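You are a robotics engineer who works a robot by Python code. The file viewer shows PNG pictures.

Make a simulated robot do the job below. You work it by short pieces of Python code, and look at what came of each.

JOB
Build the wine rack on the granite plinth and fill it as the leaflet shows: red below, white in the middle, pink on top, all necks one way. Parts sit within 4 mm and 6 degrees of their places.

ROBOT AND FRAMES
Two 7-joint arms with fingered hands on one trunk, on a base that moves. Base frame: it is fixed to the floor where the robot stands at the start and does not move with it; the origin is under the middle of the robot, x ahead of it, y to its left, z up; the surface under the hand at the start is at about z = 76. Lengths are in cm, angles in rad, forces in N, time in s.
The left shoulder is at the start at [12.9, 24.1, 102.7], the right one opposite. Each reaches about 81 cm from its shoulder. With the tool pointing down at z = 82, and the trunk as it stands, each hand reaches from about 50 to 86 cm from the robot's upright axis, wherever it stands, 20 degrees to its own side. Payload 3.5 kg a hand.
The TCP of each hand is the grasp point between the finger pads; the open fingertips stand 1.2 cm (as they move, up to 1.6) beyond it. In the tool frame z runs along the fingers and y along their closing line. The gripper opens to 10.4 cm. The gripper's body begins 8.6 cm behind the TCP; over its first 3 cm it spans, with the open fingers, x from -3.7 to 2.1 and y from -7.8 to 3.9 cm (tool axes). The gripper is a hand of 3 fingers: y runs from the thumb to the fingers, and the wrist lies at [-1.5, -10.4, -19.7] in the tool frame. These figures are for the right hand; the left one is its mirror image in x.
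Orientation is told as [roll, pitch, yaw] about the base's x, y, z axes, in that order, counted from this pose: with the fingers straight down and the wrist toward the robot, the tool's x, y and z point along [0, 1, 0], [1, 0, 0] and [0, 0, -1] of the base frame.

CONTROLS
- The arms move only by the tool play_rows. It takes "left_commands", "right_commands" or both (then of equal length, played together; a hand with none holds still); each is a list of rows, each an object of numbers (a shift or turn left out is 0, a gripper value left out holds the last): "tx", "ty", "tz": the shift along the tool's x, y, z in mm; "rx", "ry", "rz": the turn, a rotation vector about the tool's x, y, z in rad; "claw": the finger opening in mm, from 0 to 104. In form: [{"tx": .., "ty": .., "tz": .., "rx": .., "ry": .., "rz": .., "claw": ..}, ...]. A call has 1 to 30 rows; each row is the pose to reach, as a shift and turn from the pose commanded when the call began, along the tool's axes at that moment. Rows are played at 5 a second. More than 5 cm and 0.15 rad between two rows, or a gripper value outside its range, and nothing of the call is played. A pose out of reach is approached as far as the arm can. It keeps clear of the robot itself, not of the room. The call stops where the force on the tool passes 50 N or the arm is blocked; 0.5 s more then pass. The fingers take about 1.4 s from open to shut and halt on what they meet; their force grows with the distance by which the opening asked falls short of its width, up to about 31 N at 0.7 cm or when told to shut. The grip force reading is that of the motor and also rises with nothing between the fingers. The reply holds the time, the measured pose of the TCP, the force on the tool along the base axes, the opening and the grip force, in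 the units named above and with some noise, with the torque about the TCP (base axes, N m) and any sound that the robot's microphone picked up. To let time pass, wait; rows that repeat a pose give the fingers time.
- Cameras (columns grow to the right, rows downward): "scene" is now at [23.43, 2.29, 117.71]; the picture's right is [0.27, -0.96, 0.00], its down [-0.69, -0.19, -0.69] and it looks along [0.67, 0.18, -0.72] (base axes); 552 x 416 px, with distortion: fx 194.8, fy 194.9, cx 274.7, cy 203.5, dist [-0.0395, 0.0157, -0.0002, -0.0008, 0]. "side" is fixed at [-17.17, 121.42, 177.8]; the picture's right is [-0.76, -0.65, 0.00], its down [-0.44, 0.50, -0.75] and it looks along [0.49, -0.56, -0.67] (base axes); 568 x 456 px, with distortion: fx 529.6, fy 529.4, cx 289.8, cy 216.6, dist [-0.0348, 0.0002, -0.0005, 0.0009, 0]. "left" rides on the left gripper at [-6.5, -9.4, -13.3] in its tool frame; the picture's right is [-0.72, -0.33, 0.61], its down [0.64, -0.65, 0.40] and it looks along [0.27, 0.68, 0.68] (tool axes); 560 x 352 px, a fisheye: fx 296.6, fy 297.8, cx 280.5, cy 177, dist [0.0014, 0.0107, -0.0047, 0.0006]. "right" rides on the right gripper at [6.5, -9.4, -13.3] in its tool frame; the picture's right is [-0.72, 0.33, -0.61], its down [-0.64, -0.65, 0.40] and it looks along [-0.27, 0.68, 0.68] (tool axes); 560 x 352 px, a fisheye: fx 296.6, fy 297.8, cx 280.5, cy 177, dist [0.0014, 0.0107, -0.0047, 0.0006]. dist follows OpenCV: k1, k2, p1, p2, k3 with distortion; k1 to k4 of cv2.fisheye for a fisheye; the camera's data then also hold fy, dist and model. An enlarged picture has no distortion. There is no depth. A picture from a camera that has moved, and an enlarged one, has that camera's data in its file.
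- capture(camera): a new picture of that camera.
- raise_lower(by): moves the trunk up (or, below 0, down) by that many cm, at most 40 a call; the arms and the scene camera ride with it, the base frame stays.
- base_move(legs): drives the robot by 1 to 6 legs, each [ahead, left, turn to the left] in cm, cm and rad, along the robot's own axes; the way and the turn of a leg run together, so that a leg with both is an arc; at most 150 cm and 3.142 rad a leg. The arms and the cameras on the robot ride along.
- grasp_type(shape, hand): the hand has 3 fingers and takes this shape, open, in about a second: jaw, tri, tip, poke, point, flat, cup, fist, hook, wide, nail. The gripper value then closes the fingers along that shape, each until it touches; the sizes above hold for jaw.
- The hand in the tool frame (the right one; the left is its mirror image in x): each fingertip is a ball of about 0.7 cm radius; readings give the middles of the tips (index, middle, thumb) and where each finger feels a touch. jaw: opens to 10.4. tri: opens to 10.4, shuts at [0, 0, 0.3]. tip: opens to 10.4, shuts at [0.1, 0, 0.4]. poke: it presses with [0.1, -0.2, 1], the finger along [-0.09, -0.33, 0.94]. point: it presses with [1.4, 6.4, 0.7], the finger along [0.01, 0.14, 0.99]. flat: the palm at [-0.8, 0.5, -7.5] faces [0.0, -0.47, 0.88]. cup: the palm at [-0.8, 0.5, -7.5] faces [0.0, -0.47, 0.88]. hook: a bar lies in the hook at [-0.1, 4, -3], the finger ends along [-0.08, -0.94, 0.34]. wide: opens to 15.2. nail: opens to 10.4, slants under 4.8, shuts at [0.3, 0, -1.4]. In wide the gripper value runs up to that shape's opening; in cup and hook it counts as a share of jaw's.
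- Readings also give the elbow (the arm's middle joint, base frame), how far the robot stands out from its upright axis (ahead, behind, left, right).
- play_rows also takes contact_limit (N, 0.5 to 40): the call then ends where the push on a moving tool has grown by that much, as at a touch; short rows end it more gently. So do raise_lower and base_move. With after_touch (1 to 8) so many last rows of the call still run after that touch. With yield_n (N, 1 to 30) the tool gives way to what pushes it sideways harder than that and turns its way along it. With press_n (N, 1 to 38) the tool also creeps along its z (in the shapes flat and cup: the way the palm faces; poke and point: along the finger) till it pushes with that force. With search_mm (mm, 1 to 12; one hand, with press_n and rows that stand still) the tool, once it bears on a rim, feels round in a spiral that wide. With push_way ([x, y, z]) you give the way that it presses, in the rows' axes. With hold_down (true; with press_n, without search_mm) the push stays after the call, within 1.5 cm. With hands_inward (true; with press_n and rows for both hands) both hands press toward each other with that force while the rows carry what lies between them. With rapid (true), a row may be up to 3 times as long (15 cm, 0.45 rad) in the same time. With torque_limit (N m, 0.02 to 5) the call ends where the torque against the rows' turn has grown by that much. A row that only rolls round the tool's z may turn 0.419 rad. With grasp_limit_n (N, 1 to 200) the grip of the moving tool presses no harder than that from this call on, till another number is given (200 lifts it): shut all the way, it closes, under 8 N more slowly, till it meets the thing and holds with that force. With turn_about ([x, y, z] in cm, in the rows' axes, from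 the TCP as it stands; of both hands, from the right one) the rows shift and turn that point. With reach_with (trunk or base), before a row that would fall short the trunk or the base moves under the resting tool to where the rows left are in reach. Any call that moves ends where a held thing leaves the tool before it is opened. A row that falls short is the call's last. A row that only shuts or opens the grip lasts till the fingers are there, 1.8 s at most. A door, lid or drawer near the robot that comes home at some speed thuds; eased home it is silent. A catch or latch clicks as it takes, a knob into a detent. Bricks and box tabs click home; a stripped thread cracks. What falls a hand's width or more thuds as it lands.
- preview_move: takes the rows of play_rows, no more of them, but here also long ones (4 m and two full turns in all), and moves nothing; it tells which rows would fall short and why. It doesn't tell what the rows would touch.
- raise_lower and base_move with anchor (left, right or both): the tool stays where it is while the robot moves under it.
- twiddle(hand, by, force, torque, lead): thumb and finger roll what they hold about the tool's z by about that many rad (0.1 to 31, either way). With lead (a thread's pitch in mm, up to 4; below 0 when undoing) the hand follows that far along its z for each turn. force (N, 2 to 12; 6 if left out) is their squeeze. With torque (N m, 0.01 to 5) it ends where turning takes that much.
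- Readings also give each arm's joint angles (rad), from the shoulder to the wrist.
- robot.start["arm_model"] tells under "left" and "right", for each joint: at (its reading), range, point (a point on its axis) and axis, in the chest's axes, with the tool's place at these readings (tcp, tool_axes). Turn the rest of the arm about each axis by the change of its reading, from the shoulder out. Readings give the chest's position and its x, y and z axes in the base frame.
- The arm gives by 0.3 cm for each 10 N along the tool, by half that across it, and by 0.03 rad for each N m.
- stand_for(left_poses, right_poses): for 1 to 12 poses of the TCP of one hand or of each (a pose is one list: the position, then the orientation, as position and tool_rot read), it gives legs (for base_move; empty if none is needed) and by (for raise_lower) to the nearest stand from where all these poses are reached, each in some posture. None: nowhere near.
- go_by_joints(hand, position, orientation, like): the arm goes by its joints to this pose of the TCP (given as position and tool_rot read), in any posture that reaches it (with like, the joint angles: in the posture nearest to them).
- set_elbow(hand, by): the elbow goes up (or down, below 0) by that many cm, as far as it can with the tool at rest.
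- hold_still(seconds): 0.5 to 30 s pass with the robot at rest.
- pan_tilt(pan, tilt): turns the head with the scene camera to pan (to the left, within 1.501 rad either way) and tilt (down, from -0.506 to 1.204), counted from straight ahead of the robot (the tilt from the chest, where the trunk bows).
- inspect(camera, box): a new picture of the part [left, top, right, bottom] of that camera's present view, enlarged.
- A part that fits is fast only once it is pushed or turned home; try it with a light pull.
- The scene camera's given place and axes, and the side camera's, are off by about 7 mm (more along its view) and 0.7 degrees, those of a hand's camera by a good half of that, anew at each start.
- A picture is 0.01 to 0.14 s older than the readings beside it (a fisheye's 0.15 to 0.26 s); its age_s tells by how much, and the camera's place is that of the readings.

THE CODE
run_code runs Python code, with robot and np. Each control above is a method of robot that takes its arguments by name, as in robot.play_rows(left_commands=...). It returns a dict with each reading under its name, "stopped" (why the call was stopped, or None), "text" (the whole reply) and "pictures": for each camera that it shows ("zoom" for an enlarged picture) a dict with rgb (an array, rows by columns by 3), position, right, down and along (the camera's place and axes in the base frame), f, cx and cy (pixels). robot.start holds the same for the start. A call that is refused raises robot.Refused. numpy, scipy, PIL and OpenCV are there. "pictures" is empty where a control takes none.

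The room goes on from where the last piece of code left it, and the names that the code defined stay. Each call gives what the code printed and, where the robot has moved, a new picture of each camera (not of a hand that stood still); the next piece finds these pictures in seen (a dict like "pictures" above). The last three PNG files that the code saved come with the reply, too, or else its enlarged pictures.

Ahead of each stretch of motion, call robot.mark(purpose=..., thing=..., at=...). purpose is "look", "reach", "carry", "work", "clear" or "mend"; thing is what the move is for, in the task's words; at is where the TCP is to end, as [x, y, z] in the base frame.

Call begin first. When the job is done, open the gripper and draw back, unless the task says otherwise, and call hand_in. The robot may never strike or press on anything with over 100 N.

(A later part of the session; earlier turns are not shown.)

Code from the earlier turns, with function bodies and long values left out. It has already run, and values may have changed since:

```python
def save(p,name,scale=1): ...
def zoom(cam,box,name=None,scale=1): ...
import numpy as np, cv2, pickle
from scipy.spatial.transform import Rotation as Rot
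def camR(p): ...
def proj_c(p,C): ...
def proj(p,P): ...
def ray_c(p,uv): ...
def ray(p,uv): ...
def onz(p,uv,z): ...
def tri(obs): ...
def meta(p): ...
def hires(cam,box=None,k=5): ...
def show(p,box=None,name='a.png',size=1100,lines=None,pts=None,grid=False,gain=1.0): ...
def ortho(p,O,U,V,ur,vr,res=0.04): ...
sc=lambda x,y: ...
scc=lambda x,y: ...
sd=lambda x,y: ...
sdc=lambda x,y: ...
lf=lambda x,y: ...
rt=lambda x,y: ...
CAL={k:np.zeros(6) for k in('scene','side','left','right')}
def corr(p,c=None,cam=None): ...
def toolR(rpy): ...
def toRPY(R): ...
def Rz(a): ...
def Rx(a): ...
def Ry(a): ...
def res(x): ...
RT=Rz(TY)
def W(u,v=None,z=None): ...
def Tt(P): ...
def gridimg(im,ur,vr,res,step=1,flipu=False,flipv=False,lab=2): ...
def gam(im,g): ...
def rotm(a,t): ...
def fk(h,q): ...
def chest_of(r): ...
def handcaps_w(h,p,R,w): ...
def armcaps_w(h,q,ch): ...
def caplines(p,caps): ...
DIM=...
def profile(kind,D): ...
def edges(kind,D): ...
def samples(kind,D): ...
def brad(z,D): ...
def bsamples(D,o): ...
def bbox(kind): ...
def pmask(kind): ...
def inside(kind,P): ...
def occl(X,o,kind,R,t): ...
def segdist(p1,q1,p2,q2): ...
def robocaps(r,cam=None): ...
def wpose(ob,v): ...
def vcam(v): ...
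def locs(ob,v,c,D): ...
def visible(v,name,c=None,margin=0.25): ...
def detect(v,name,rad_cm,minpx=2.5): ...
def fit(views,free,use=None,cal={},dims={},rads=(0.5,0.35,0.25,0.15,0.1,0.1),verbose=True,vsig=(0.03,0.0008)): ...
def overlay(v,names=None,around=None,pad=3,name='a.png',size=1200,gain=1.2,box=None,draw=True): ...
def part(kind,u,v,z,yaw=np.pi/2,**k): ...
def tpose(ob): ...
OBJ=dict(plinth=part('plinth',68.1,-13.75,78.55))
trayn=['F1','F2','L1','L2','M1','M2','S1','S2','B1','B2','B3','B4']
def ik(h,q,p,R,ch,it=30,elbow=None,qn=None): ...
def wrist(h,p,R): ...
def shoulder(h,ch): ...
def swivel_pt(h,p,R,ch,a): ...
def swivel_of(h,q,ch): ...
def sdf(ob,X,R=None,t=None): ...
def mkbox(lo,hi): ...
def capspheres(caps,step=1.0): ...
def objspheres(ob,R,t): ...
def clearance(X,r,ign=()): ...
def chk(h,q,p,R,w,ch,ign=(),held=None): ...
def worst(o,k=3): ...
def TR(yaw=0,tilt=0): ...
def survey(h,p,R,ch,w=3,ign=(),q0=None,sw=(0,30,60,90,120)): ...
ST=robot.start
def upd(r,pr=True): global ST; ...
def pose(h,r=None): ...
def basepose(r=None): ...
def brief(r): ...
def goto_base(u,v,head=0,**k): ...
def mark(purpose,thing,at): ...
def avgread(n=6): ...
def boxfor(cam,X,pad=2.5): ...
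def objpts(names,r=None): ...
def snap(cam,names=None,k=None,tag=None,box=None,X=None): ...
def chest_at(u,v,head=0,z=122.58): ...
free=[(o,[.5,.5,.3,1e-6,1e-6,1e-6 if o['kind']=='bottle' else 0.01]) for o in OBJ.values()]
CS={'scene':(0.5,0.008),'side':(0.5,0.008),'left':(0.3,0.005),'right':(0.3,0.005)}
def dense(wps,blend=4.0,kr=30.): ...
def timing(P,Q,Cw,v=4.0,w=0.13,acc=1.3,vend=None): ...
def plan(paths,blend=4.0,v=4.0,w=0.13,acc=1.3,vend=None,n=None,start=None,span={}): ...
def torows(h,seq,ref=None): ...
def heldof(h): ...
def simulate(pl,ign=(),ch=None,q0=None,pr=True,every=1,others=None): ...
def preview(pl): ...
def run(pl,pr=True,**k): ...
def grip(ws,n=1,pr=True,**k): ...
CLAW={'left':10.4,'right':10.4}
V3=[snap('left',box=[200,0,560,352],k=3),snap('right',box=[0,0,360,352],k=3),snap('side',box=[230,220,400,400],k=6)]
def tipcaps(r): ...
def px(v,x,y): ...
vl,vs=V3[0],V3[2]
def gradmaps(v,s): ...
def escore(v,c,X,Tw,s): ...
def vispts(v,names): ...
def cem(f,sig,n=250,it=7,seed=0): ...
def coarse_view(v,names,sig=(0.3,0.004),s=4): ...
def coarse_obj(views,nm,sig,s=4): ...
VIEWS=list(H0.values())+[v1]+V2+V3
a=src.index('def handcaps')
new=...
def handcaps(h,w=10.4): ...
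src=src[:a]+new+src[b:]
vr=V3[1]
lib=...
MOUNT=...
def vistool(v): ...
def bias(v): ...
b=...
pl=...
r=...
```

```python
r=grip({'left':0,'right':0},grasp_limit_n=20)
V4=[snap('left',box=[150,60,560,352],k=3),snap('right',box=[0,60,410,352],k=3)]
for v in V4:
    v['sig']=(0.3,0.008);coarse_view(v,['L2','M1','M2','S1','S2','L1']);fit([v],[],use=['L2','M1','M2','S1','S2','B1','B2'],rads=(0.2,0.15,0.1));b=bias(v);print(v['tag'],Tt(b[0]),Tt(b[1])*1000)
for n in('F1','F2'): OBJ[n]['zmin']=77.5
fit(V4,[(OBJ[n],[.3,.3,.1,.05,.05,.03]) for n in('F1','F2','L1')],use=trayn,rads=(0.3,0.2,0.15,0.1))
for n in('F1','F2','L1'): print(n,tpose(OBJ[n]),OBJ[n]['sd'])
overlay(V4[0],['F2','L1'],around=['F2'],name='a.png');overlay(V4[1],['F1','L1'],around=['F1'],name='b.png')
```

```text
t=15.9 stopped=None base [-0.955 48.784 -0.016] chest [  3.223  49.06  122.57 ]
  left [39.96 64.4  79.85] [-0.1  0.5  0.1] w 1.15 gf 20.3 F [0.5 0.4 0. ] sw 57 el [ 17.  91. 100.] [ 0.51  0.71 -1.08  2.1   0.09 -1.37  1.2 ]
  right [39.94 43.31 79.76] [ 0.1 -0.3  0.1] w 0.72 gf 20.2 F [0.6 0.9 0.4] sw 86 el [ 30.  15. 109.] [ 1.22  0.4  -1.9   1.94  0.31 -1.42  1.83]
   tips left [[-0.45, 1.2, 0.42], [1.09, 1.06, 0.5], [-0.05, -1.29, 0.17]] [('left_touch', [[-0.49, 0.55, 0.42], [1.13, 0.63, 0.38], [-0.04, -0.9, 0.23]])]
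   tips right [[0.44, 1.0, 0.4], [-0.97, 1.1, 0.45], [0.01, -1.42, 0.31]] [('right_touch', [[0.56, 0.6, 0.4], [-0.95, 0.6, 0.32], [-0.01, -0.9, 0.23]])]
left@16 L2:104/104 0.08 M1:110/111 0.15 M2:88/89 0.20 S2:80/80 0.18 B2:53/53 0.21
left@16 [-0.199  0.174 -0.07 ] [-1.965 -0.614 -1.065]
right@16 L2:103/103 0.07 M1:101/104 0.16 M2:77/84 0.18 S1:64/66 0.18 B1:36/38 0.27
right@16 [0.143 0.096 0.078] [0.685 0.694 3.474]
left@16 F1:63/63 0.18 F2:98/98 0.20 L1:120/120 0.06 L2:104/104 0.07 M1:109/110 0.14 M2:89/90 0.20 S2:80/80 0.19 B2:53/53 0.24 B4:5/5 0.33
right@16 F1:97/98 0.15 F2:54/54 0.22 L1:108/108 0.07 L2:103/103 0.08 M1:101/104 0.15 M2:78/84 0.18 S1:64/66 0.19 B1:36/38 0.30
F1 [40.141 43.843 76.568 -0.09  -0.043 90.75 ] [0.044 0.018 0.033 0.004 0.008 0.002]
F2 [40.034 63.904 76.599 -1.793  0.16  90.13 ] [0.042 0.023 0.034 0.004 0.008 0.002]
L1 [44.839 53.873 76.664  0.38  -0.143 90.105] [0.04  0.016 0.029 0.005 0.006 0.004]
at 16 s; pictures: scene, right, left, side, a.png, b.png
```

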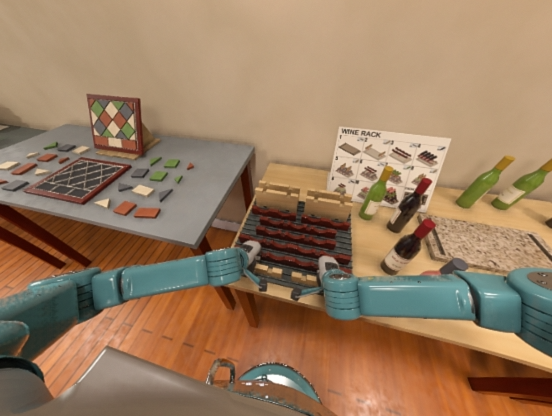

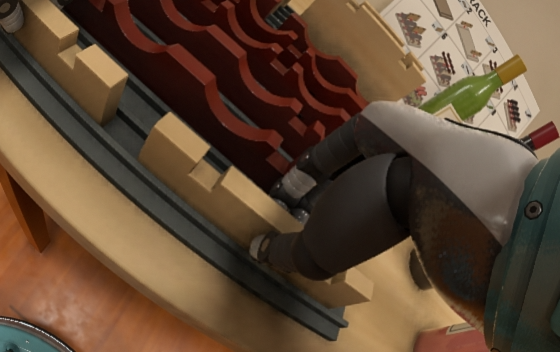

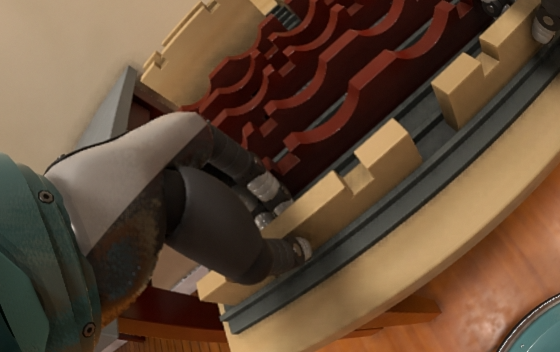

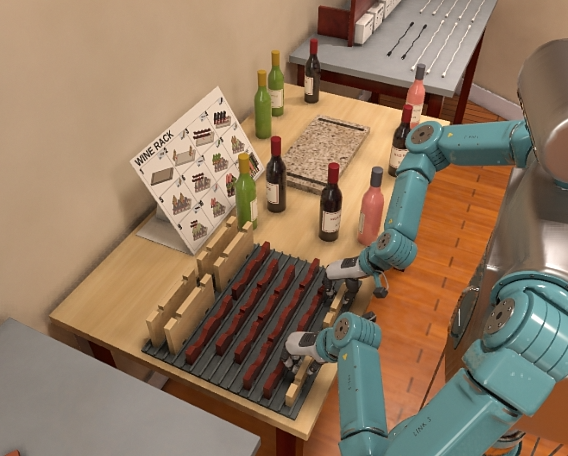

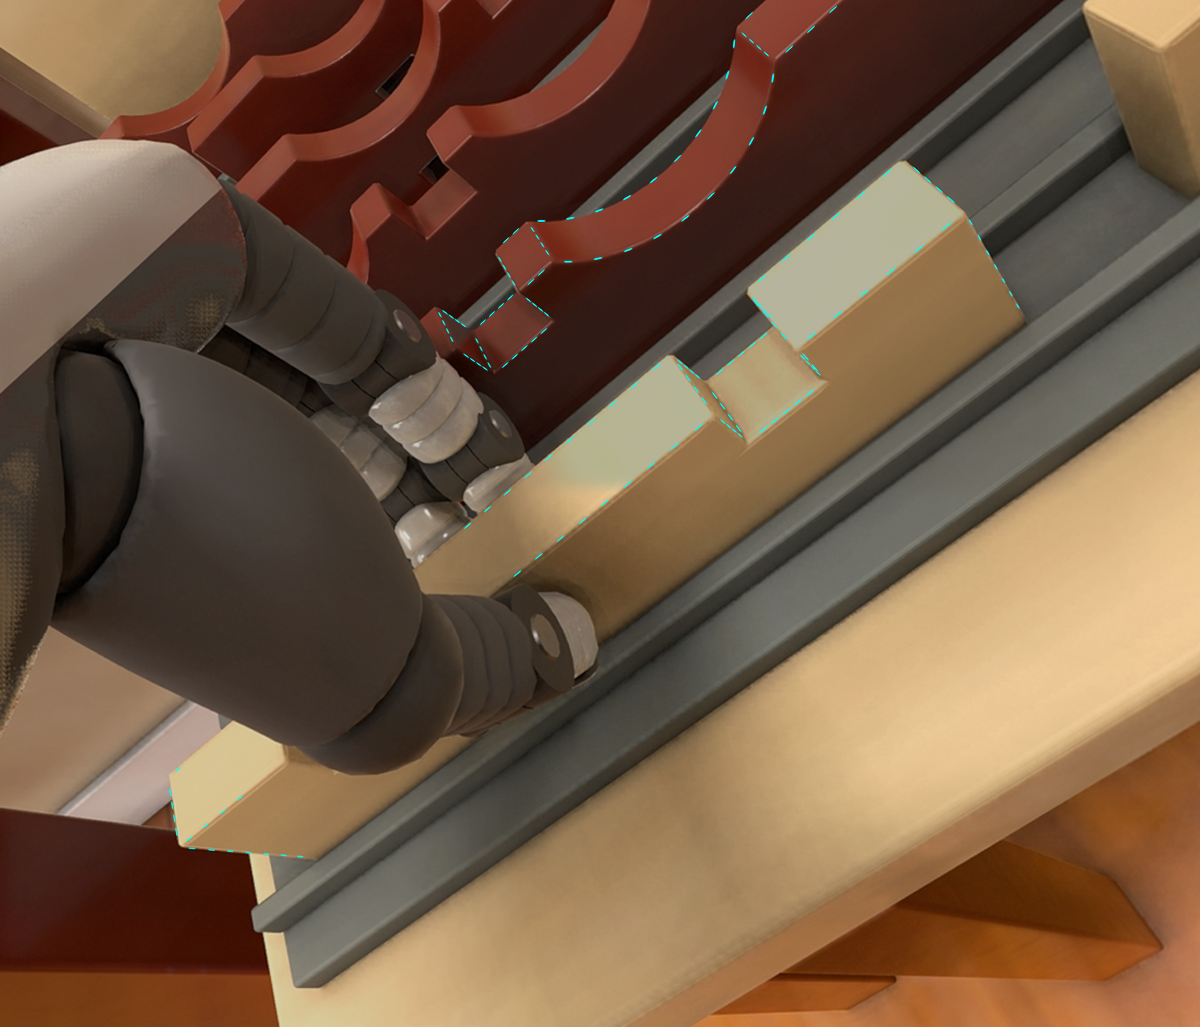

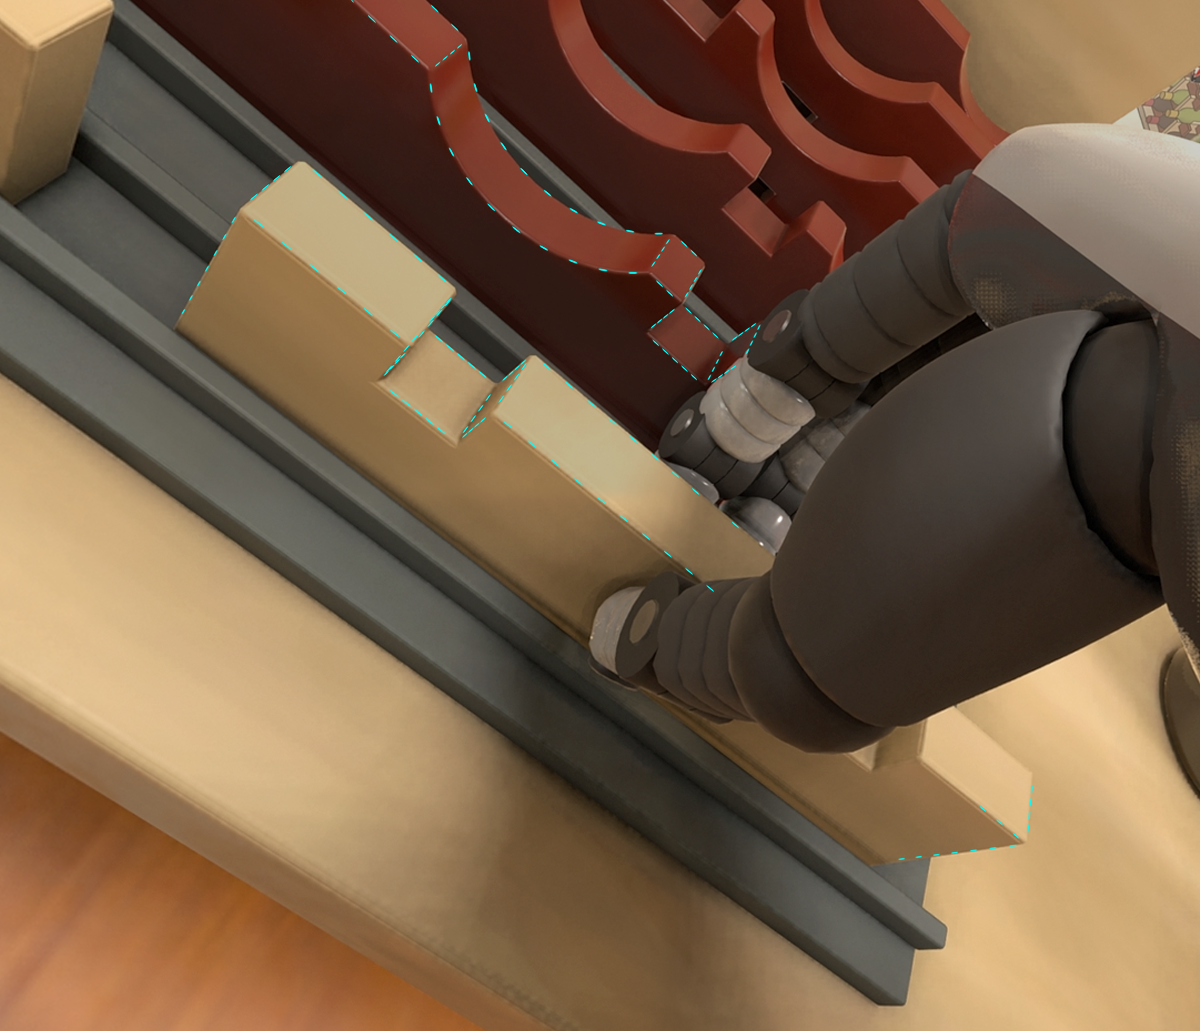

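```python
lib=r'''
BIAS={'left':np.zeros(3),'right':np.zeros(3)}
def campose(h,pic):
    t,R=MOUNT[h];Rt=camR(pic)@R.T;return np.asarray(pic['position'])-Rt@t,Rt
def upd(r,pr=True):
    global ST
    ST=r
    for h in('left','right'):
        pic=r.get('pictures',{}).get(h) or robot.capture(camera=h)['pictures'][h];r['pose_'+h]=campose(h,pic)
    if pr: brief(r)
    return r
def pose(h,r=None):
    r=r or ST
    return r['pose_'+h] if 'pose_'+h in r else (np.array(r[h+'_position'],float),toolR(r[h+'_tool_rot']))
def robocaps(r,cam=None):
    C=[];ch=chest_of(r)
    for h in('left','right'):
        c=handcaps_w(h,*pose(h,r),r[h+'_grip_width'])
        C+=(c[2:3]+c[4:]) if cam==h else c+armcaps_w(h,r[h+'_joint angles'],ch)
    return C
def attach(n,h,tool=None):
    o=OBJ[n];p,R=tool or pose(h);OBJ[n]=dict(kind=o['kind'],R=R.T@o['R'],t=R.T@(o['t']-p),hand=h)
def detach(n,tool=None):
    o=OBJ[n];p,R=tool or pose(o['hand']);OBJ[n]=dict(kind=o['kind'],R=R@o['R'],t=p+R@o['t'])
def toolfor(n,Rw,tw):
    o=OBJ[n];R=Rw@o['R'].T;return tw-R@o['t'],R
def simbase(b1,q=None,b0=None,z=None,tools=None):
    b0=basepose() if b0 is None else b0;mn={};z=z or ST['chest position'][2]
    for s in np.linspace(0,1,25):
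        b=np.array(b0)*(1-s)+np.array(b1)*s;ch=chest_at(*b,z=z)
        for h in('left','right'):
            qq=(q or {}).get(h,ST[h+'_joint angles']);t,R=fk(h,qq)[:2]
            for k,d in chk(h,qq,ch[0]+ch[1]@t,ch[1]@R,CLAW[h],ch,(),heldof(h)).items(): kk=(h[0]+'.'+k[0],k[1]);mn[kk]=min(mn.get(kk,99),d)
    print('drive:',worst(mn,4));return ch,{h:(ch[0]+ch[1]@fk(h,(q or {}).get(h,ST[h+'_joint angles']))[0],ch[1]@fk(h,(q or {}).get(h,ST[h+'_joint angles']))[1],CLAW[h]) for h in('left','right')}
def up(h,dz,R=None,c=None):
    p,R_=pose(h);return (p+[0,0,dz],R_ if R is None else R,c)
def slot(kind_,a,b,z,flip=False):
    """pose on the plinth: a along it (left +), b across (away +), z over its top"""
    P=OBJ['plinth'];t=P['t']+P['R']@np.array([a,-b,z]);return t
def orient(n,along,want):
    """upright part orientation nearest to `want` tool rotation; along='v' or 'u'"""
    P=OBJ['plinth']['R'];c=[P@Rz(x) for x in((0,np.pi) if along=='v' else (np.pi/2,-np.pi/2))]
    return min(c,key=lambda R:Rot.from_matrix(R@OBJ[n]['R'].T@want.T).magnitude())
'''
open('lib11.py','w').write(lib); exec(lib)
upd(ST)
attach('F2','left',vistool(V4[0]));attach('F1','right',vistool(V4[1]))
for n in('F1','F2'): print(n,OBJ[n]['t'],OBJ[n]['R'])
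pl1=plan({'right':[up('right',6),(W(45,41,107),TR(-15))],'left':[up('left',6),(W(46,69,107),TR(15))]},blend=5)
q,_,_=simulate(pl1,ign=['tray'])
ch,stt=simbase([13.5,-14,0],q)
gR=toolfor('F1',orient('F1','u',TR(-90)),slot(0,-17,0,1.5));gL=toolfor('F2',orient('F2','u',TR(90)),slot(0,17,0,1.5))
print(Tt(gR[0]),Tt(gL[0]))
pl2=plan({'right':[(gR[0]+[0,0,9],gR[1]),gR],'left':[(W(64,6,104),TR(45))]},start=stt,blend=6)
q2,_,_=simulate(pl2,ch=ch,q0=q)
stt2={h:pl2[h][-1] for h in pl2}
pl3=plan({'right':[(gR[0]+[0,0,8],gR[1]),(W(60,-28,106),TR(-20))],'left':[(gL[0]+[0,0,8],gL[1]),gL]},start=stt2,blend=6)
q3,_,_=simulate(pl3,ch=ch,q0=q2)
```

```text
t=15.9 stopped=None base [-0.955 48.784 -0.016] chest [  3.223  49.06  122.57 ]
  left [39.9  64.39 79.8 ] [-0.2  0.4  0. ] w 1.15 gf 20.3 F [0.5 0.4 0. ] sw 57 el [ 17.  91. 100.] [ 0.51  0.71 -1.08  2.1   0.09 -1.37  1.2 ]
  right [40.07 43.23 79.8 ] [ 0.2 -0.3  0.2] w 0.72 gf 20.2 F [0.6 0.9 0.4] sw 86 el [ 30.  15. 109.] [ 1.22  0.4  -1.9   1.94  0.31 -1.42  1.83]
F1 [0.435 0.034 3.27 ] [[ 1.    -0.008  0.001]
 [-0.008 -1.     0.003]
 [ 0.001 -0.003 -1.   ]]
F2 [-0.66   0.286  3.177] [[ 1.    -0.002 -0.   ]
 [-0.002 -0.999 -0.04 ]
 [-0.     0.04  -0.999]]
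rows 10 | r.idx2-L1 1.2@0, l.idx2-L1 1.3@0, r.load-table 1.3@0, l.load-table 1.4@0, r.idx3-L1 2.4@1, l.idx3-L1 2.6@1, l-r 3.0@0, l.load-L1 3.3@0, r.th3-table 3.3@0
   right ikerr 0.01 end [ 1.69  0.43 -1.42  2.07  1.01 -1.87  1.75] sw 85 margin [1.28 0.81 0.67 0.36 1.86 0.14 1.17] maxstep 0.11
   left ikerr 0.00 end [ 1.23  0.73 -0.87  2.23  0.8  -2.01  1.3 ] sw 62 margin [1.68 1.06 1.49 0.19 2.07 0.   1.7 ] maxstep 0.15
drive: r.load-R2 3.7, l.load-R2 4.6, r.load-P1 4.8, r.idx3-R2 5.8
[ 67.868 -30.963  82.927] [67.62   2.832 82.843]
rows 15 | r.load-plinth 1.5@14, r.th3-plinth 3.4@14, r.load-table 3.7@14, l-r 4.9@1, r.th3-table 5.6@14, r.elbow-P2 6.1@14, l.load-R2 8.8@2, l.mid2-R1 8.9@14, l.load-R1 9.5@14
   right ikerr 0.01 end [ 1.31  0.14 -1.63  0.99  0.92 -1.8   2.49] sw 85 margin [1.29 0.54 0.94 0.45 1.86 0.   0.5 ] maxstep 0.14
   left ikerr 0.01 end [ 1.55  0.63 -1.36  1.94  0.9  -2.01  1.9 ] sw 80 margin [1.42 1.03 1.21 0.29 1.96 0.   1.1 ] maxstep 0.07
rows 14 | l.load-plinth 1.5@13, r.load-plinth 2.4@0, l.th3-plinth 3.4@13, l.load-table 3.7@13, l-r 3.9@7, r.th3-plinth 4.3@0, r.load-table 4.5@0, l.th3-table 5.5@13, l.load-leaflet 6.1@13
   right ikerr 0.01 end [ 1.74  0.63 -1.51  2.15  1.03 -1.8   1.79] sw 89 margin [1.23 0.55 0.95 0.36 1.83 0.02 0.5 ] maxstep 0.16
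   left ikerr 0.01 end [ 1.28  0.18 -1.55  1.04  0.87 -1.81  2.47] sw 81 margin [1.42 0.58 1.01 0.58 1.92 0.   0.52] maxstep 0.12
at 16 s; pictures: none, as the robot has not moved
```

```python
pl1=plan({'right':[up('right',6),(W(46,41,107.5),TR(0))],'left':[up('left',6),(W(47,69,107.5),TR(0))]},blend=4,acc=1.0)
q,_,_=simulate(pl1,ign=['tray']);simbase([13.5,-14,0],q)
mark('carry','rack feet',gR[0]-[0,0,2.7])
r=run(pl1)
if not r['stopped'] and min(r['left_grip_width'],r['right_grip_width'])>0.5: r=goto_base(13.5,-14)
```

```text
rows 11 | r.idx2-L1 1.2@0, r.load-table 1.2@0, l.idx2-L1 1.3@0, l.load-table 1.3@0, r.idx3-L1 2.1@1, l.idx3-L1 2.2@1, l-r 3.0@0, r.th3-table 3.1@0, l.th3-table 3.2@0
   right ikerr 0.01 end [ 1.74  0.53 -1.46  2.09  1.03 -1.64  1.5 ] sw 87 margin [1.23 0.81 0.67 0.35 1.83 0.37 1.17] maxstep 0.11
   left ikerr 0.01 end [ 1.1   0.72 -0.68  2.2   0.81 -1.9   0.95] sw 54 margin [1.67 1.12 1.49 0.19 2.05 0.11 1.81] maxstep 0.11
drive: r.load-R2 4.2, l.load-R2 4.8, r.th3-R2 6.2, r.idx3-R2 6.5
t=18.6 stopped=None base [-0.955 48.784 -0.016] chest [  3.168  48.94  122.61 ]
  left [ 46.87  68.95 107.54] [0.3 0.  0.1] w 1.16 gf 20.2 F [ 0.3  0.5 -0.8] sw 60 el [ 27.  92. 113.] [ 1.19  0.78 -0.79  2.2   0.87 -1.84  1.02]
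  right [ 46.02  41.41 107.69] [ 0.2 -0.3  0.3] w 0.75 gf 19.6 F [ 0.3  0.5 -0.5] sw 87 el [ 32.  12. 124.] [ 1.73  0.52 -1.45  2.08  1.02 -1.64  1.49]
   miss right [0.02 0.41 0.19] [ 2.9 -4.6  5.2]
   miss left [-0.13 -0.05  0.04] [5.6 0.9 1.6]
   note: ['left_touch: [[-0.62, 0.71, 0.41], [0.95, 0.67, 0.34], [0.04, -0.9, 0.23]]', 'right_touch: [[0.4, 0.53, 0.34], [-0.99, 0.57, 0.34], [-0.03, -0.95, 0.25]]', "left joints allow a turn about the tool's z of: [3.84, -2.269]", "right joints allow a turn about the tool's z of: [2.269, -3.84]"]
t=22.5 stopped=None base [ 13.791 -13.809  -0.009] chest [ 17.728 -14.119 122.6  ]
  left [ 61.24   5.9  107.63] [ 0.5 -0.1  0.2] w 1.16 gf 19.8 F [-0.2  0.4 -0.2] sw 60 el [ 41.  30. 113.] [ 1.19  0.78 -0.79  2.2   0.87 -1.84  1.02]
  right [ 60.4  -21.73 107.68] [-0.   0.1  0.4] w 0.75 gf 20.4 F [-0.8  0.6  0. ] sw 87 el [ 47. -51. 124.] [ 1.73  0.52 -1.45  2.08  1.03 -1.65  1.49]
at 22 s; pictures: scene, right, left, side
```

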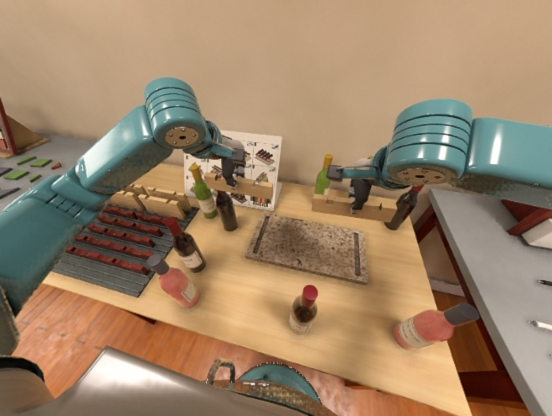

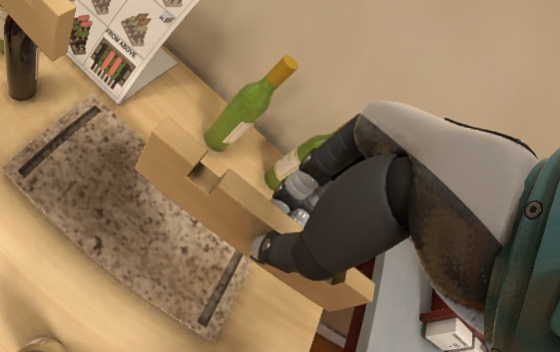

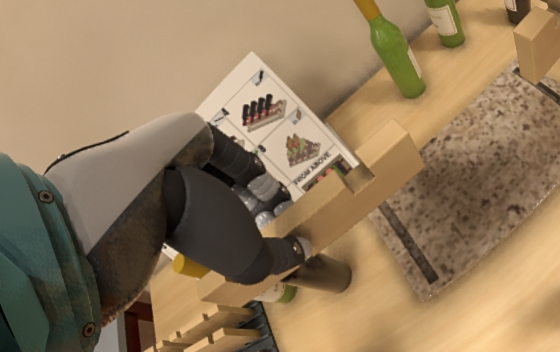

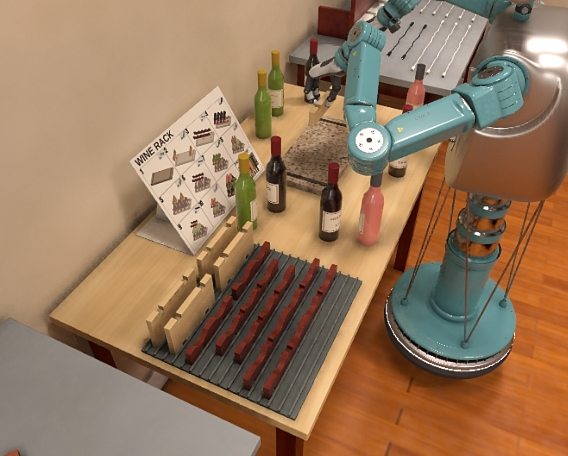

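```python
lib=r'''
def measure(focus,free=(),cams=('left','right','scene','side'),ref=None,k={},coarse=True,pr=True,extra={},pics=3,hsig=(0.25,0.25,0.25,0.05,0.05,0.05),dims={},cs=(0.15,0.02),pad=2):
    held=[n for n,o in OBJ.items() if o.get('hand')];X=objpts(focus);hand={n:OBJ[n]['hand'] for n in held};inh={n:OBJ[n] for n in held}
    for n in held: detach(n)
    try:
        VS=[v for v in(snap(c,X=X,k=k.get(c)) for c in cams) if v is not None]
        stat=ref or [n for n in OBJ if n not in held and n not in free]
        for v in VS:
            if v['cam']=='side': continue
            v['sig']=(0.15,0.004)
            if len(vispts(v,stat)[0])>60:
                if coarse: coarse_view(v,stat,sig=(0.12,0.002))
                fit([v],[],use=stat,rads=(0.2,0.15,0.1),verbose=False)
            v['sig']=(0.08,0.002)
        byc={v['cam']:v for v in VS}
        for n in held:
            if hand[n] in byc:
                p,R=vistool(byc[hand[n]]);OBJ[n]['R']=R@inh[n]['R'];OBJ[n]['t']=p+R@inh[n]['t']
        fr=[n for n in list(free)+held if n in focus or n in free]
        for n in fr:
            if coarse and sum(len(vispts(v,[n])[0]) for v in VS)>20:
                z=coarse_obj(VS,n,[cs[0]]*3+[cs[1]]*3,s=3)
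        fit(VS,[(OBJ[n],extra.get(n,hsig)) for n in fr],use=stat+fr,rads=(0.2,0.15,0.1,0.1),verbose=pr,dims=dims)
        for h in('left','right'):
            if h in byc:
                pv=vistool(byc[h]);p0,Ra=pose(h);ST['pose_'+h]=pv
                if pr: print('  vis-read',h,Tt(pv[0]-p0).round(2),(Tt(Rot.from_matrix(pv[1]@Ra.T).as_rotvec())*1000).round(1))
        WP={n:OBJ[n] for n in fr}
        for n in fr:
            if pr: print(' ',n,onplinth(OBJ[n]),'sd',OBJ[n]['sd'])
        for v,nm in zip([v for v in VS if len(vispts(v,focus)[0])>10][:pics],'abc'): overlay(v,around=[f for f in focus if f in fr] or list(focus),name=nm+'.png',size=1100,pad=pad)
    finally:
        for n in held:
            if n in focus or n in free:
                attach(n,hand[n]);o=OBJ[n]
                if pr: print('  in-hand change',n,(o['t']-inh[n]['t']).round(2),np.degrees(Rot.from_matrix(o['R']@inh[n]['R'].T).as_rotvec()).round(2))
            else: OBJ[n]=inh[n]
    return VS
def onplinth(o,R=None,t=None):
    P=OBJ['plinth'];R=o['R'] if R is None else R;t=o['t'] if t is None else t;A=P['R']@Rz(-np.pi/2);d=A.T@(t-P['t']);M=A.T@R
    if o['kind']=='bottle': return 'u,v,z %s axis %s'%(d.round(3),M[:,2].round(4))
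    yaw=np.degrees(np.arctan2(M[1,0],M[0,0]));return 'u,v,z %s yaw %.2f up-lean(u,v) %s deg'%(d.round(3),(yaw+45)%90-45,np.degrees(M[:2,2]).round(2))
'''
open('lib12.py','w').write(lib); exec(lib)
V5=measure(['F1','F2','plinth'],dims={'Hf':0.3},extra={})
print(DIM['Hf'])
```

```text
left@22 plinth:310/330 0.17 F1:71/72 0.17 F2:127/127 0.13 B1:106/107 0.42 B3:179/182 0.24 B4:7/8 0.24 W1:29/29 0.28 W2:126/126 0.23 W3:91/99 0.33 R1:39/39 0.56 R4:36/41 0.69
right@22 plinth:357/360 0.23 F1:126/126 0.12 F2:77/77 0.09 W1:17/19 0.22 W2:135/139 0.19 W3:56/62 0.59 R1:52/54 0.15 R3:57/57 0.12
scene@22 plinth:443/448 0.15 F1:182/186 0.14 F2:167/179 0.20 W1:47/49 0.33 W2:42/42 0.31 R1:71/78 0.42 R2:12/12 0.85 R3:17/17 0.34 R4:31/35 0.32
side@22 plinth:188/188 0.13 F2:118/118 0.32 W2:68/68 0.22 W3:117/117 0.25 R1:131/134 0.25 R2:79/83 0.33 R4:101/104 0.31 P1:22/22 0.27
  vis-read left [ 0.01  0.08 -0.1 ] [-0.5  1.4  2.5]
  vis-read right [ 0.11  0.08 -0.01] [-0.7  1.9  1.7]
  F1 u,v,z [-7.876 -7.386 26.107] yaw 0.26 up-lean(u,v) [2.25 2.37] deg sd [0.018 0.012 0.024 0.002 0.004 0.001]
  F2 u,v,z [-6.802 19.366 26.282] yaw 0.73 up-lean(u,v) [-0.98 -1.11] deg sd [0.015 0.016 0.022 0.002 0.004 0.001]
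  in-hand change F1 [-0.18 -0.11  0.13] [ 1.89 -2.27  0.73]
  in-hand change F2 [ 0.   -0.07 -0.09] [ 1.33  0.64 -0.34]
4.165910355570527
at 22 s; pictures: a.png, b.png, c.png
```

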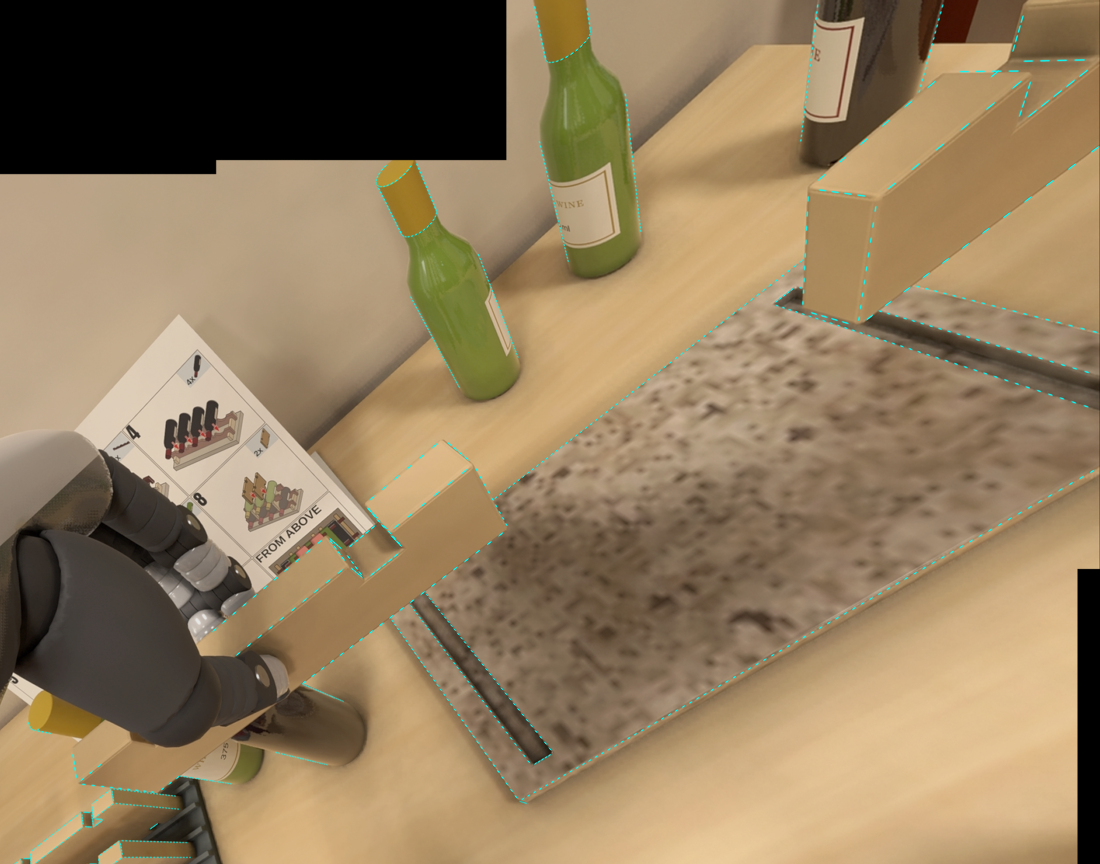

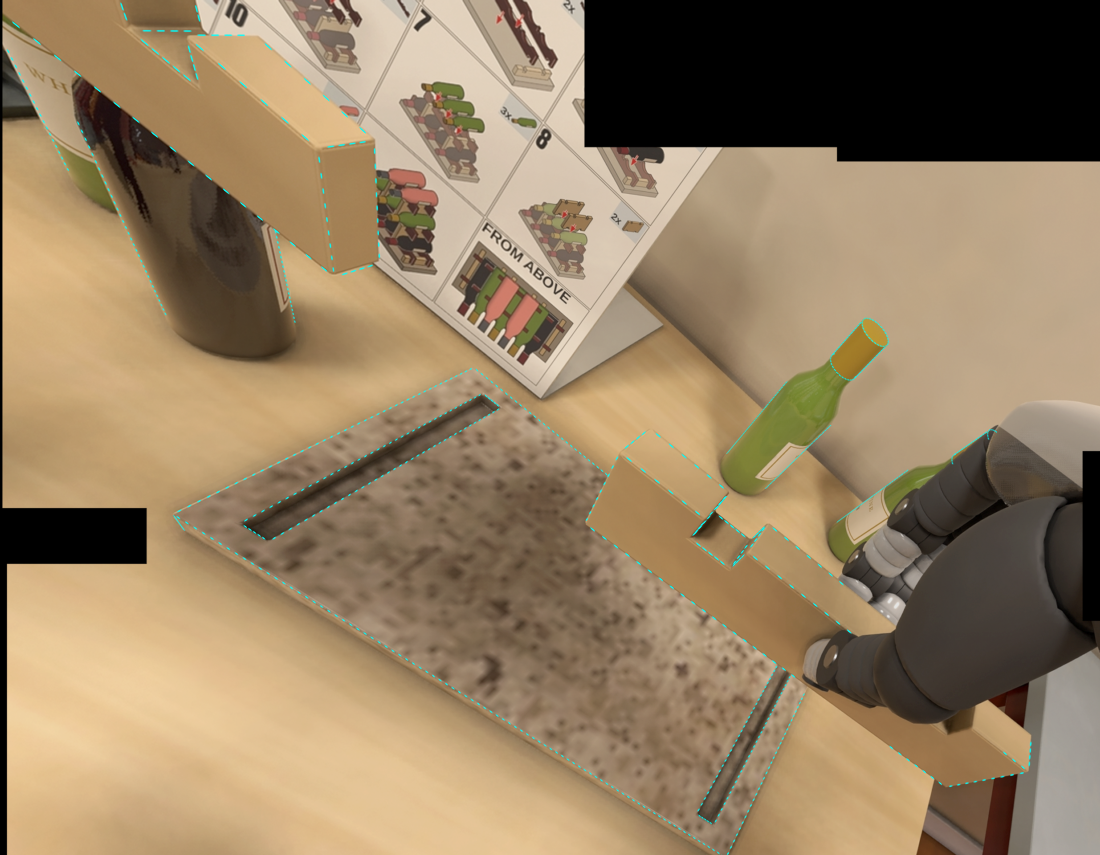

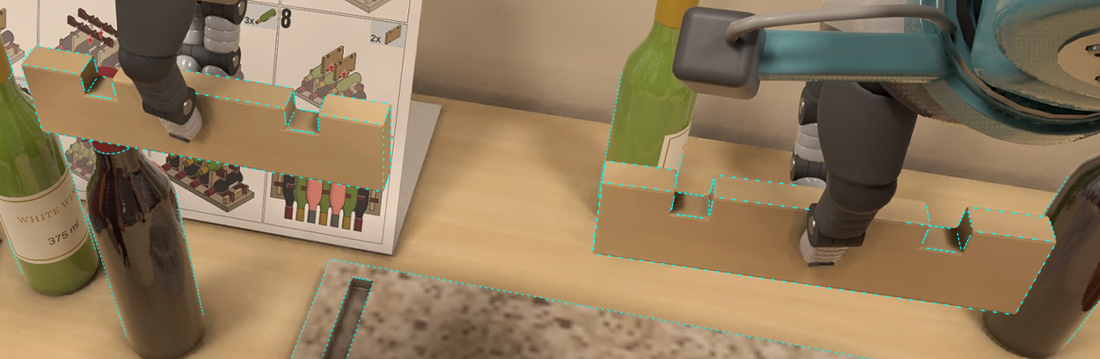

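```python
gR=toolfor('F1',orient('F1','u',TR(-90)),slot(0,-2*DIM['p'],0,0.7))
print(Tt(gR[0]),np.degrees(toRPY(RT.T@gR[1])))
pl=plan({'right':[(gR[0]+[0,0,8],gR[1]),gR]},blend=6,vend=0.6)
simulate(pl);mark('carry','right foot',gR[0]-[0,0,1.9])
r=run(pl)
V6=measure(['F1'],cams=('right','scene','side','left'),ref=['plinth','W2','W3','R4','R1','R3','P2'])
```

```text
[ 67.915 -30.989  82.246] [  2.299  -2.062 -89.707]
rows 19 | r.load-plinth 0.7@18, r.th3-plinth 2.7@18, r.load-table 2.9@18, r.th3-table 4.8@18, r.elbow-P2 5.1@18, l-r 8.9@2, r-body 13.2@0, r.load-P2 13.7@10, r.load-R4 13.8@16
   right ikerr 0.01 end [ 1.27  0.12 -1.59  0.99  0.81 -1.82  2.5 ] sw 82 margin [1.24 0.52 0.97 0.44 1.84 0.   0.49] maxstep 0.11
t=26.7 stopped=None base [ 13.795 -13.831  -0.009] chest [ 17.671 -14.175 122.81 ]
  left [ 61.24   5.9  107.63] [ 0.5 -0.1  0.2] w 1.16 gf 20.2 F [-0.1  0.2 -1.4] sw 60 el [ 41.  30. 114.] [ 1.19  0.78 -0.8   2.2   0.87 -1.83  1.02]
  right [ 67.81 -31.23  82.21] [  2.4  -2.2 -89.7] w 0.75 gf 19.6 F [-0.3 -0.8 -0.6] sw 97 el [ 48. -39. 113.] [ 1.38  0.1  -1.84  0.98  1.05 -1.71  2.57]
   miss right [-0.11 -0.25 -0.04] [-2.9 -1.7 -0.1]
   note: ['left_touch: [[-0.61, 0.63, 0.39], [1.02, 0.64, 0.44], [-0.06, -0.88, 0.27]]', 'right_touch: [[0.4, 0.63, 0.46], [-1.13, 0.61, 0.43], [0.04, -0.88, 0.36]]', "right joints allow a turn about the tool's z of: [0.524, -2.269]"]
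right@27 plinth:58/58 0.06 F1:136/137 0.16
scene@27 plinth:59/59 0.28 F1:107/107 0.30
side@27 plinth:16/16 0.05 F1:44/44 0.06
left@27 plinth:20/20 0.11 F1:27/27 0.11
  vis-read left [-0.02  0.04 -0.02] [1.2 0.5 0.2]
  vis-read right [0.08 0.36 0.07] [2.4 1.5 0.4]
  F1 u,v,z [ -0.004 -16.879   0.785] yaw 0.23 up-lean(u,v) [-0.04 -0.15] deg sd [0.017 0.018 0.026 0.003 0.003 0.002]
  in-hand change F1 [ 0.02 -0.03 -0.05] [ 0.19  0.04 -0.21]
at 27 s; pictures: scene, right, side, a.png, b.png, c.png
```

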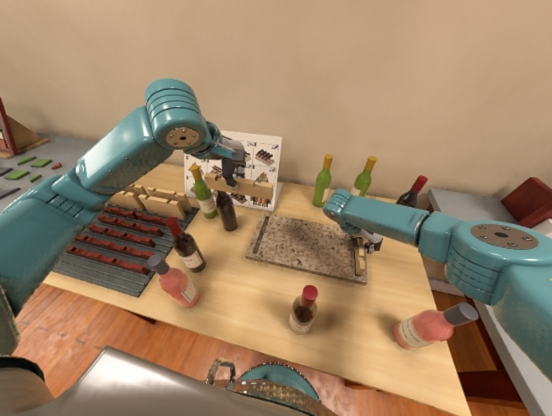

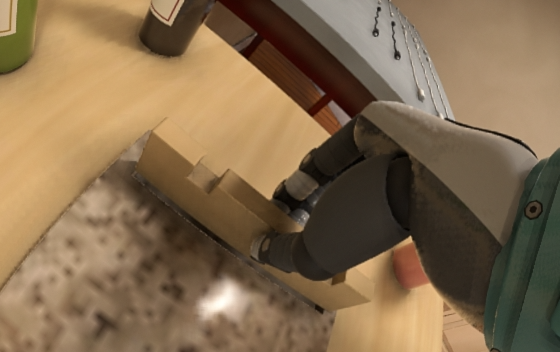

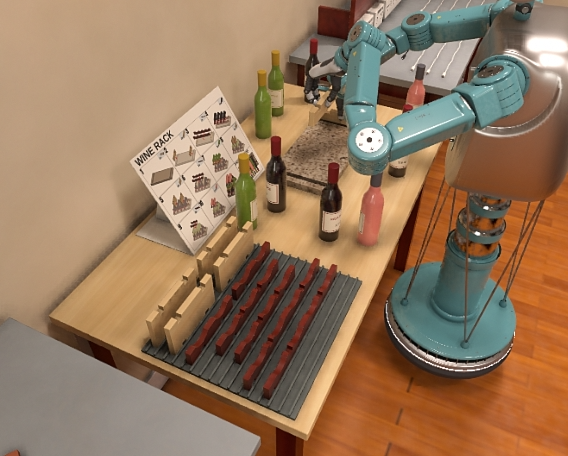

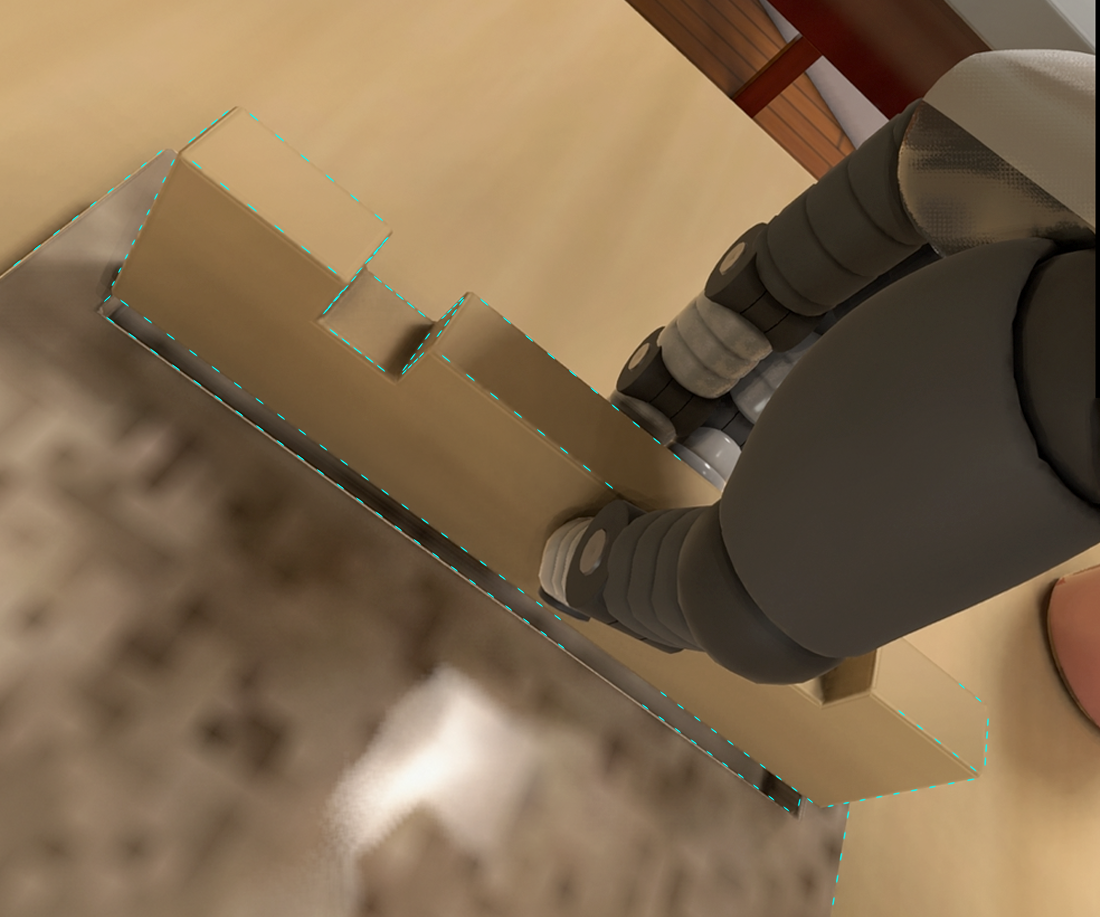

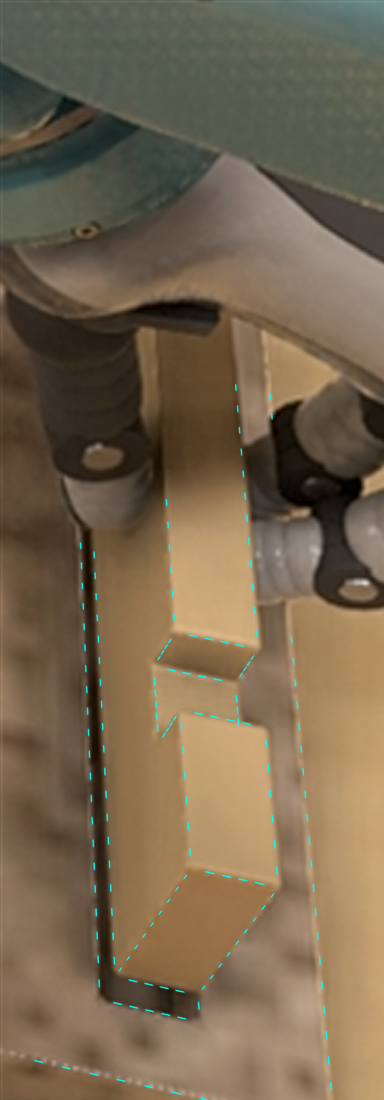

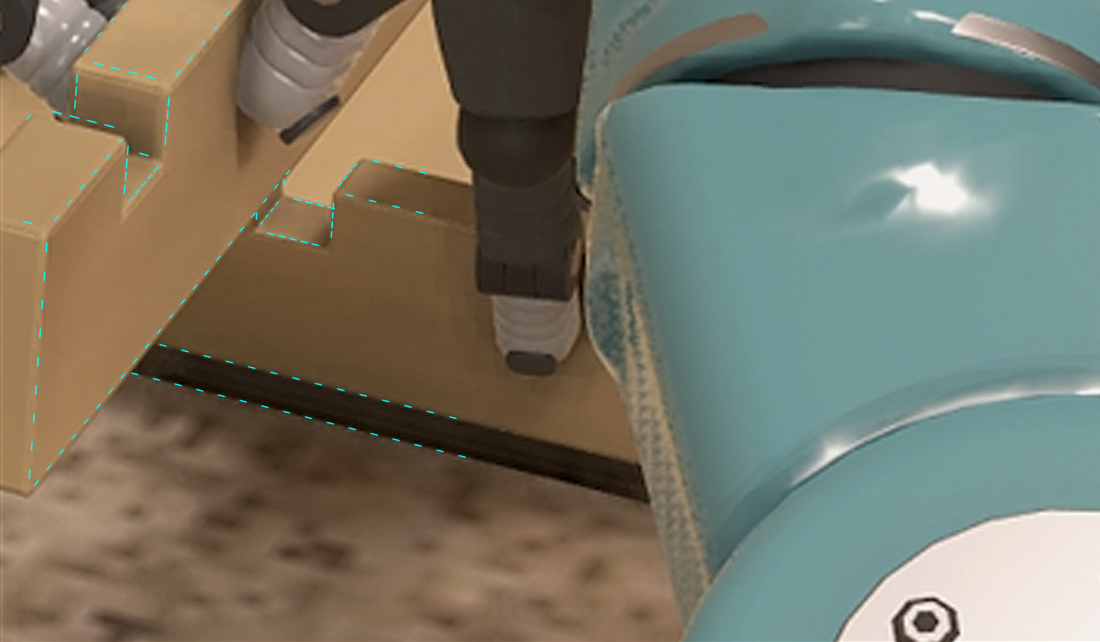

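```python
lib=r'''
def lower(n,Rw,tw,zs,lim=4,fix=2,pr=True):
    """zs: heights over the target per row; the sideways error is taken out over the first `fix` rows"""
    h=OBJ[n]['hand'];p0,Ra=pose(h);p1,Rb=toolfor(n,Rw,tw);rv=Rot.from_matrix(Ra.T@Rb).as_rotvec();seq=[];o=OBJ[n];t0=p0+Ra@o['t']
    for i,z in enumerate(zs):
        s=min(1,(i+1)/fix);R=Ra@Rot.from_rotvec(rv*s).as_matrix();t=t0+(tw-t0)*s;t[2]=tw[2]+z;seq.append((t-R@o['t'],R,CLAW[h]))
    r=run({h:seq},pr=False,**({'contact_limit':lim} if lim else {}))
    p,R=pose(h)
    if pr: print('t=%.1f stopped=%s'%(r['clock'],r['stopped']),'F',Tt(r[h+'_contact_force']).round(1),'M',Tt(r[h+'_moment']).round(2),'| by readings',onplinth(o,R@o['R'],p+R@o['t']),[l for l in r['text'].split('\n') if l.split(':')[0] not in robot.start and 'joints allow' not in l and '_touch' not in l])
    return r
'''
open('lib13.py','w').write(lib); exec(lib)
Rw=orient('F1','u',TR(-90));tw=slot(0,-2*DIM['p'],0,-1.1)
mark('carry','right foot',toolfor('F1',Rw,tw)[0])
r=lower('F1',Rw,tw,[1.75,1.55,1.35,1.15,0.95,0.7,0.45,0.25,0.1,0,-0.1,-0.15])
V7=measure(['F1'],cams=('right','scene','side'),ref=['plinth','W2','W3','R4','R1','R3','P2'])
```

```text
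note: ['left_touch: [[-0.64, 0.7, 0.42], [0.99, 0.66, 0.37], [-0.01, -0.88, 0.15]]', 'right_touch: [[0.4, 0.57, 0.46], [-1.11, 0.66, 0.4], [-0.09, -0.94, 0.28]]', "right joints allow a turn about the tool's z of: [0.349, -2.269]", "stopped in row 8 (right hand): the force on the tool changed by as much as was asked; the commanded pose now lies on the row's line, as far along as the tool got"]
t=28.7 stopped=stopped in row 8 (right hand): the force on the tool changed by as much as was asked; the commanded pose now lies on the row's line, as far along as the tool got F [-3.5 -1.   0.2] M [ 0.   -0.02 -0.04] | by readings u,v,z [ -0.061 -17.073  -0.373] yaw -0.33 up-lean(u,v) [-0.09 -0.02] deg ["stopped in row 8 (right hand): the force on the tool changed by as much as was asked; the commanded pose now lies on the row's line, as far along as the tool got"]
right@29 plinth:56/56 0.04 F1:108/108 0.14
scene@29 plinth:57/57 0.30 F1:84/85 0.29
side@29 plinth:17/17 1.19 F1:42/44 0.08
  vis-read right [ 0.09  0.13 -0.02] [1.3 0.8 1.7]
  F1 u,v,z [  0.124 -16.994  -0.346] yaw -0.05 up-lean(u,v) [-3.    0.89] deg sd [0.017 0.024 0.029 0.006 0.004 0.002]
  in-hand change F1 [ 0.1   0.06 -0.04] [-0.98  2.96 -0.09]
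at 29 s; pictures: scene, right, side, a.png, b.png, c.png
```

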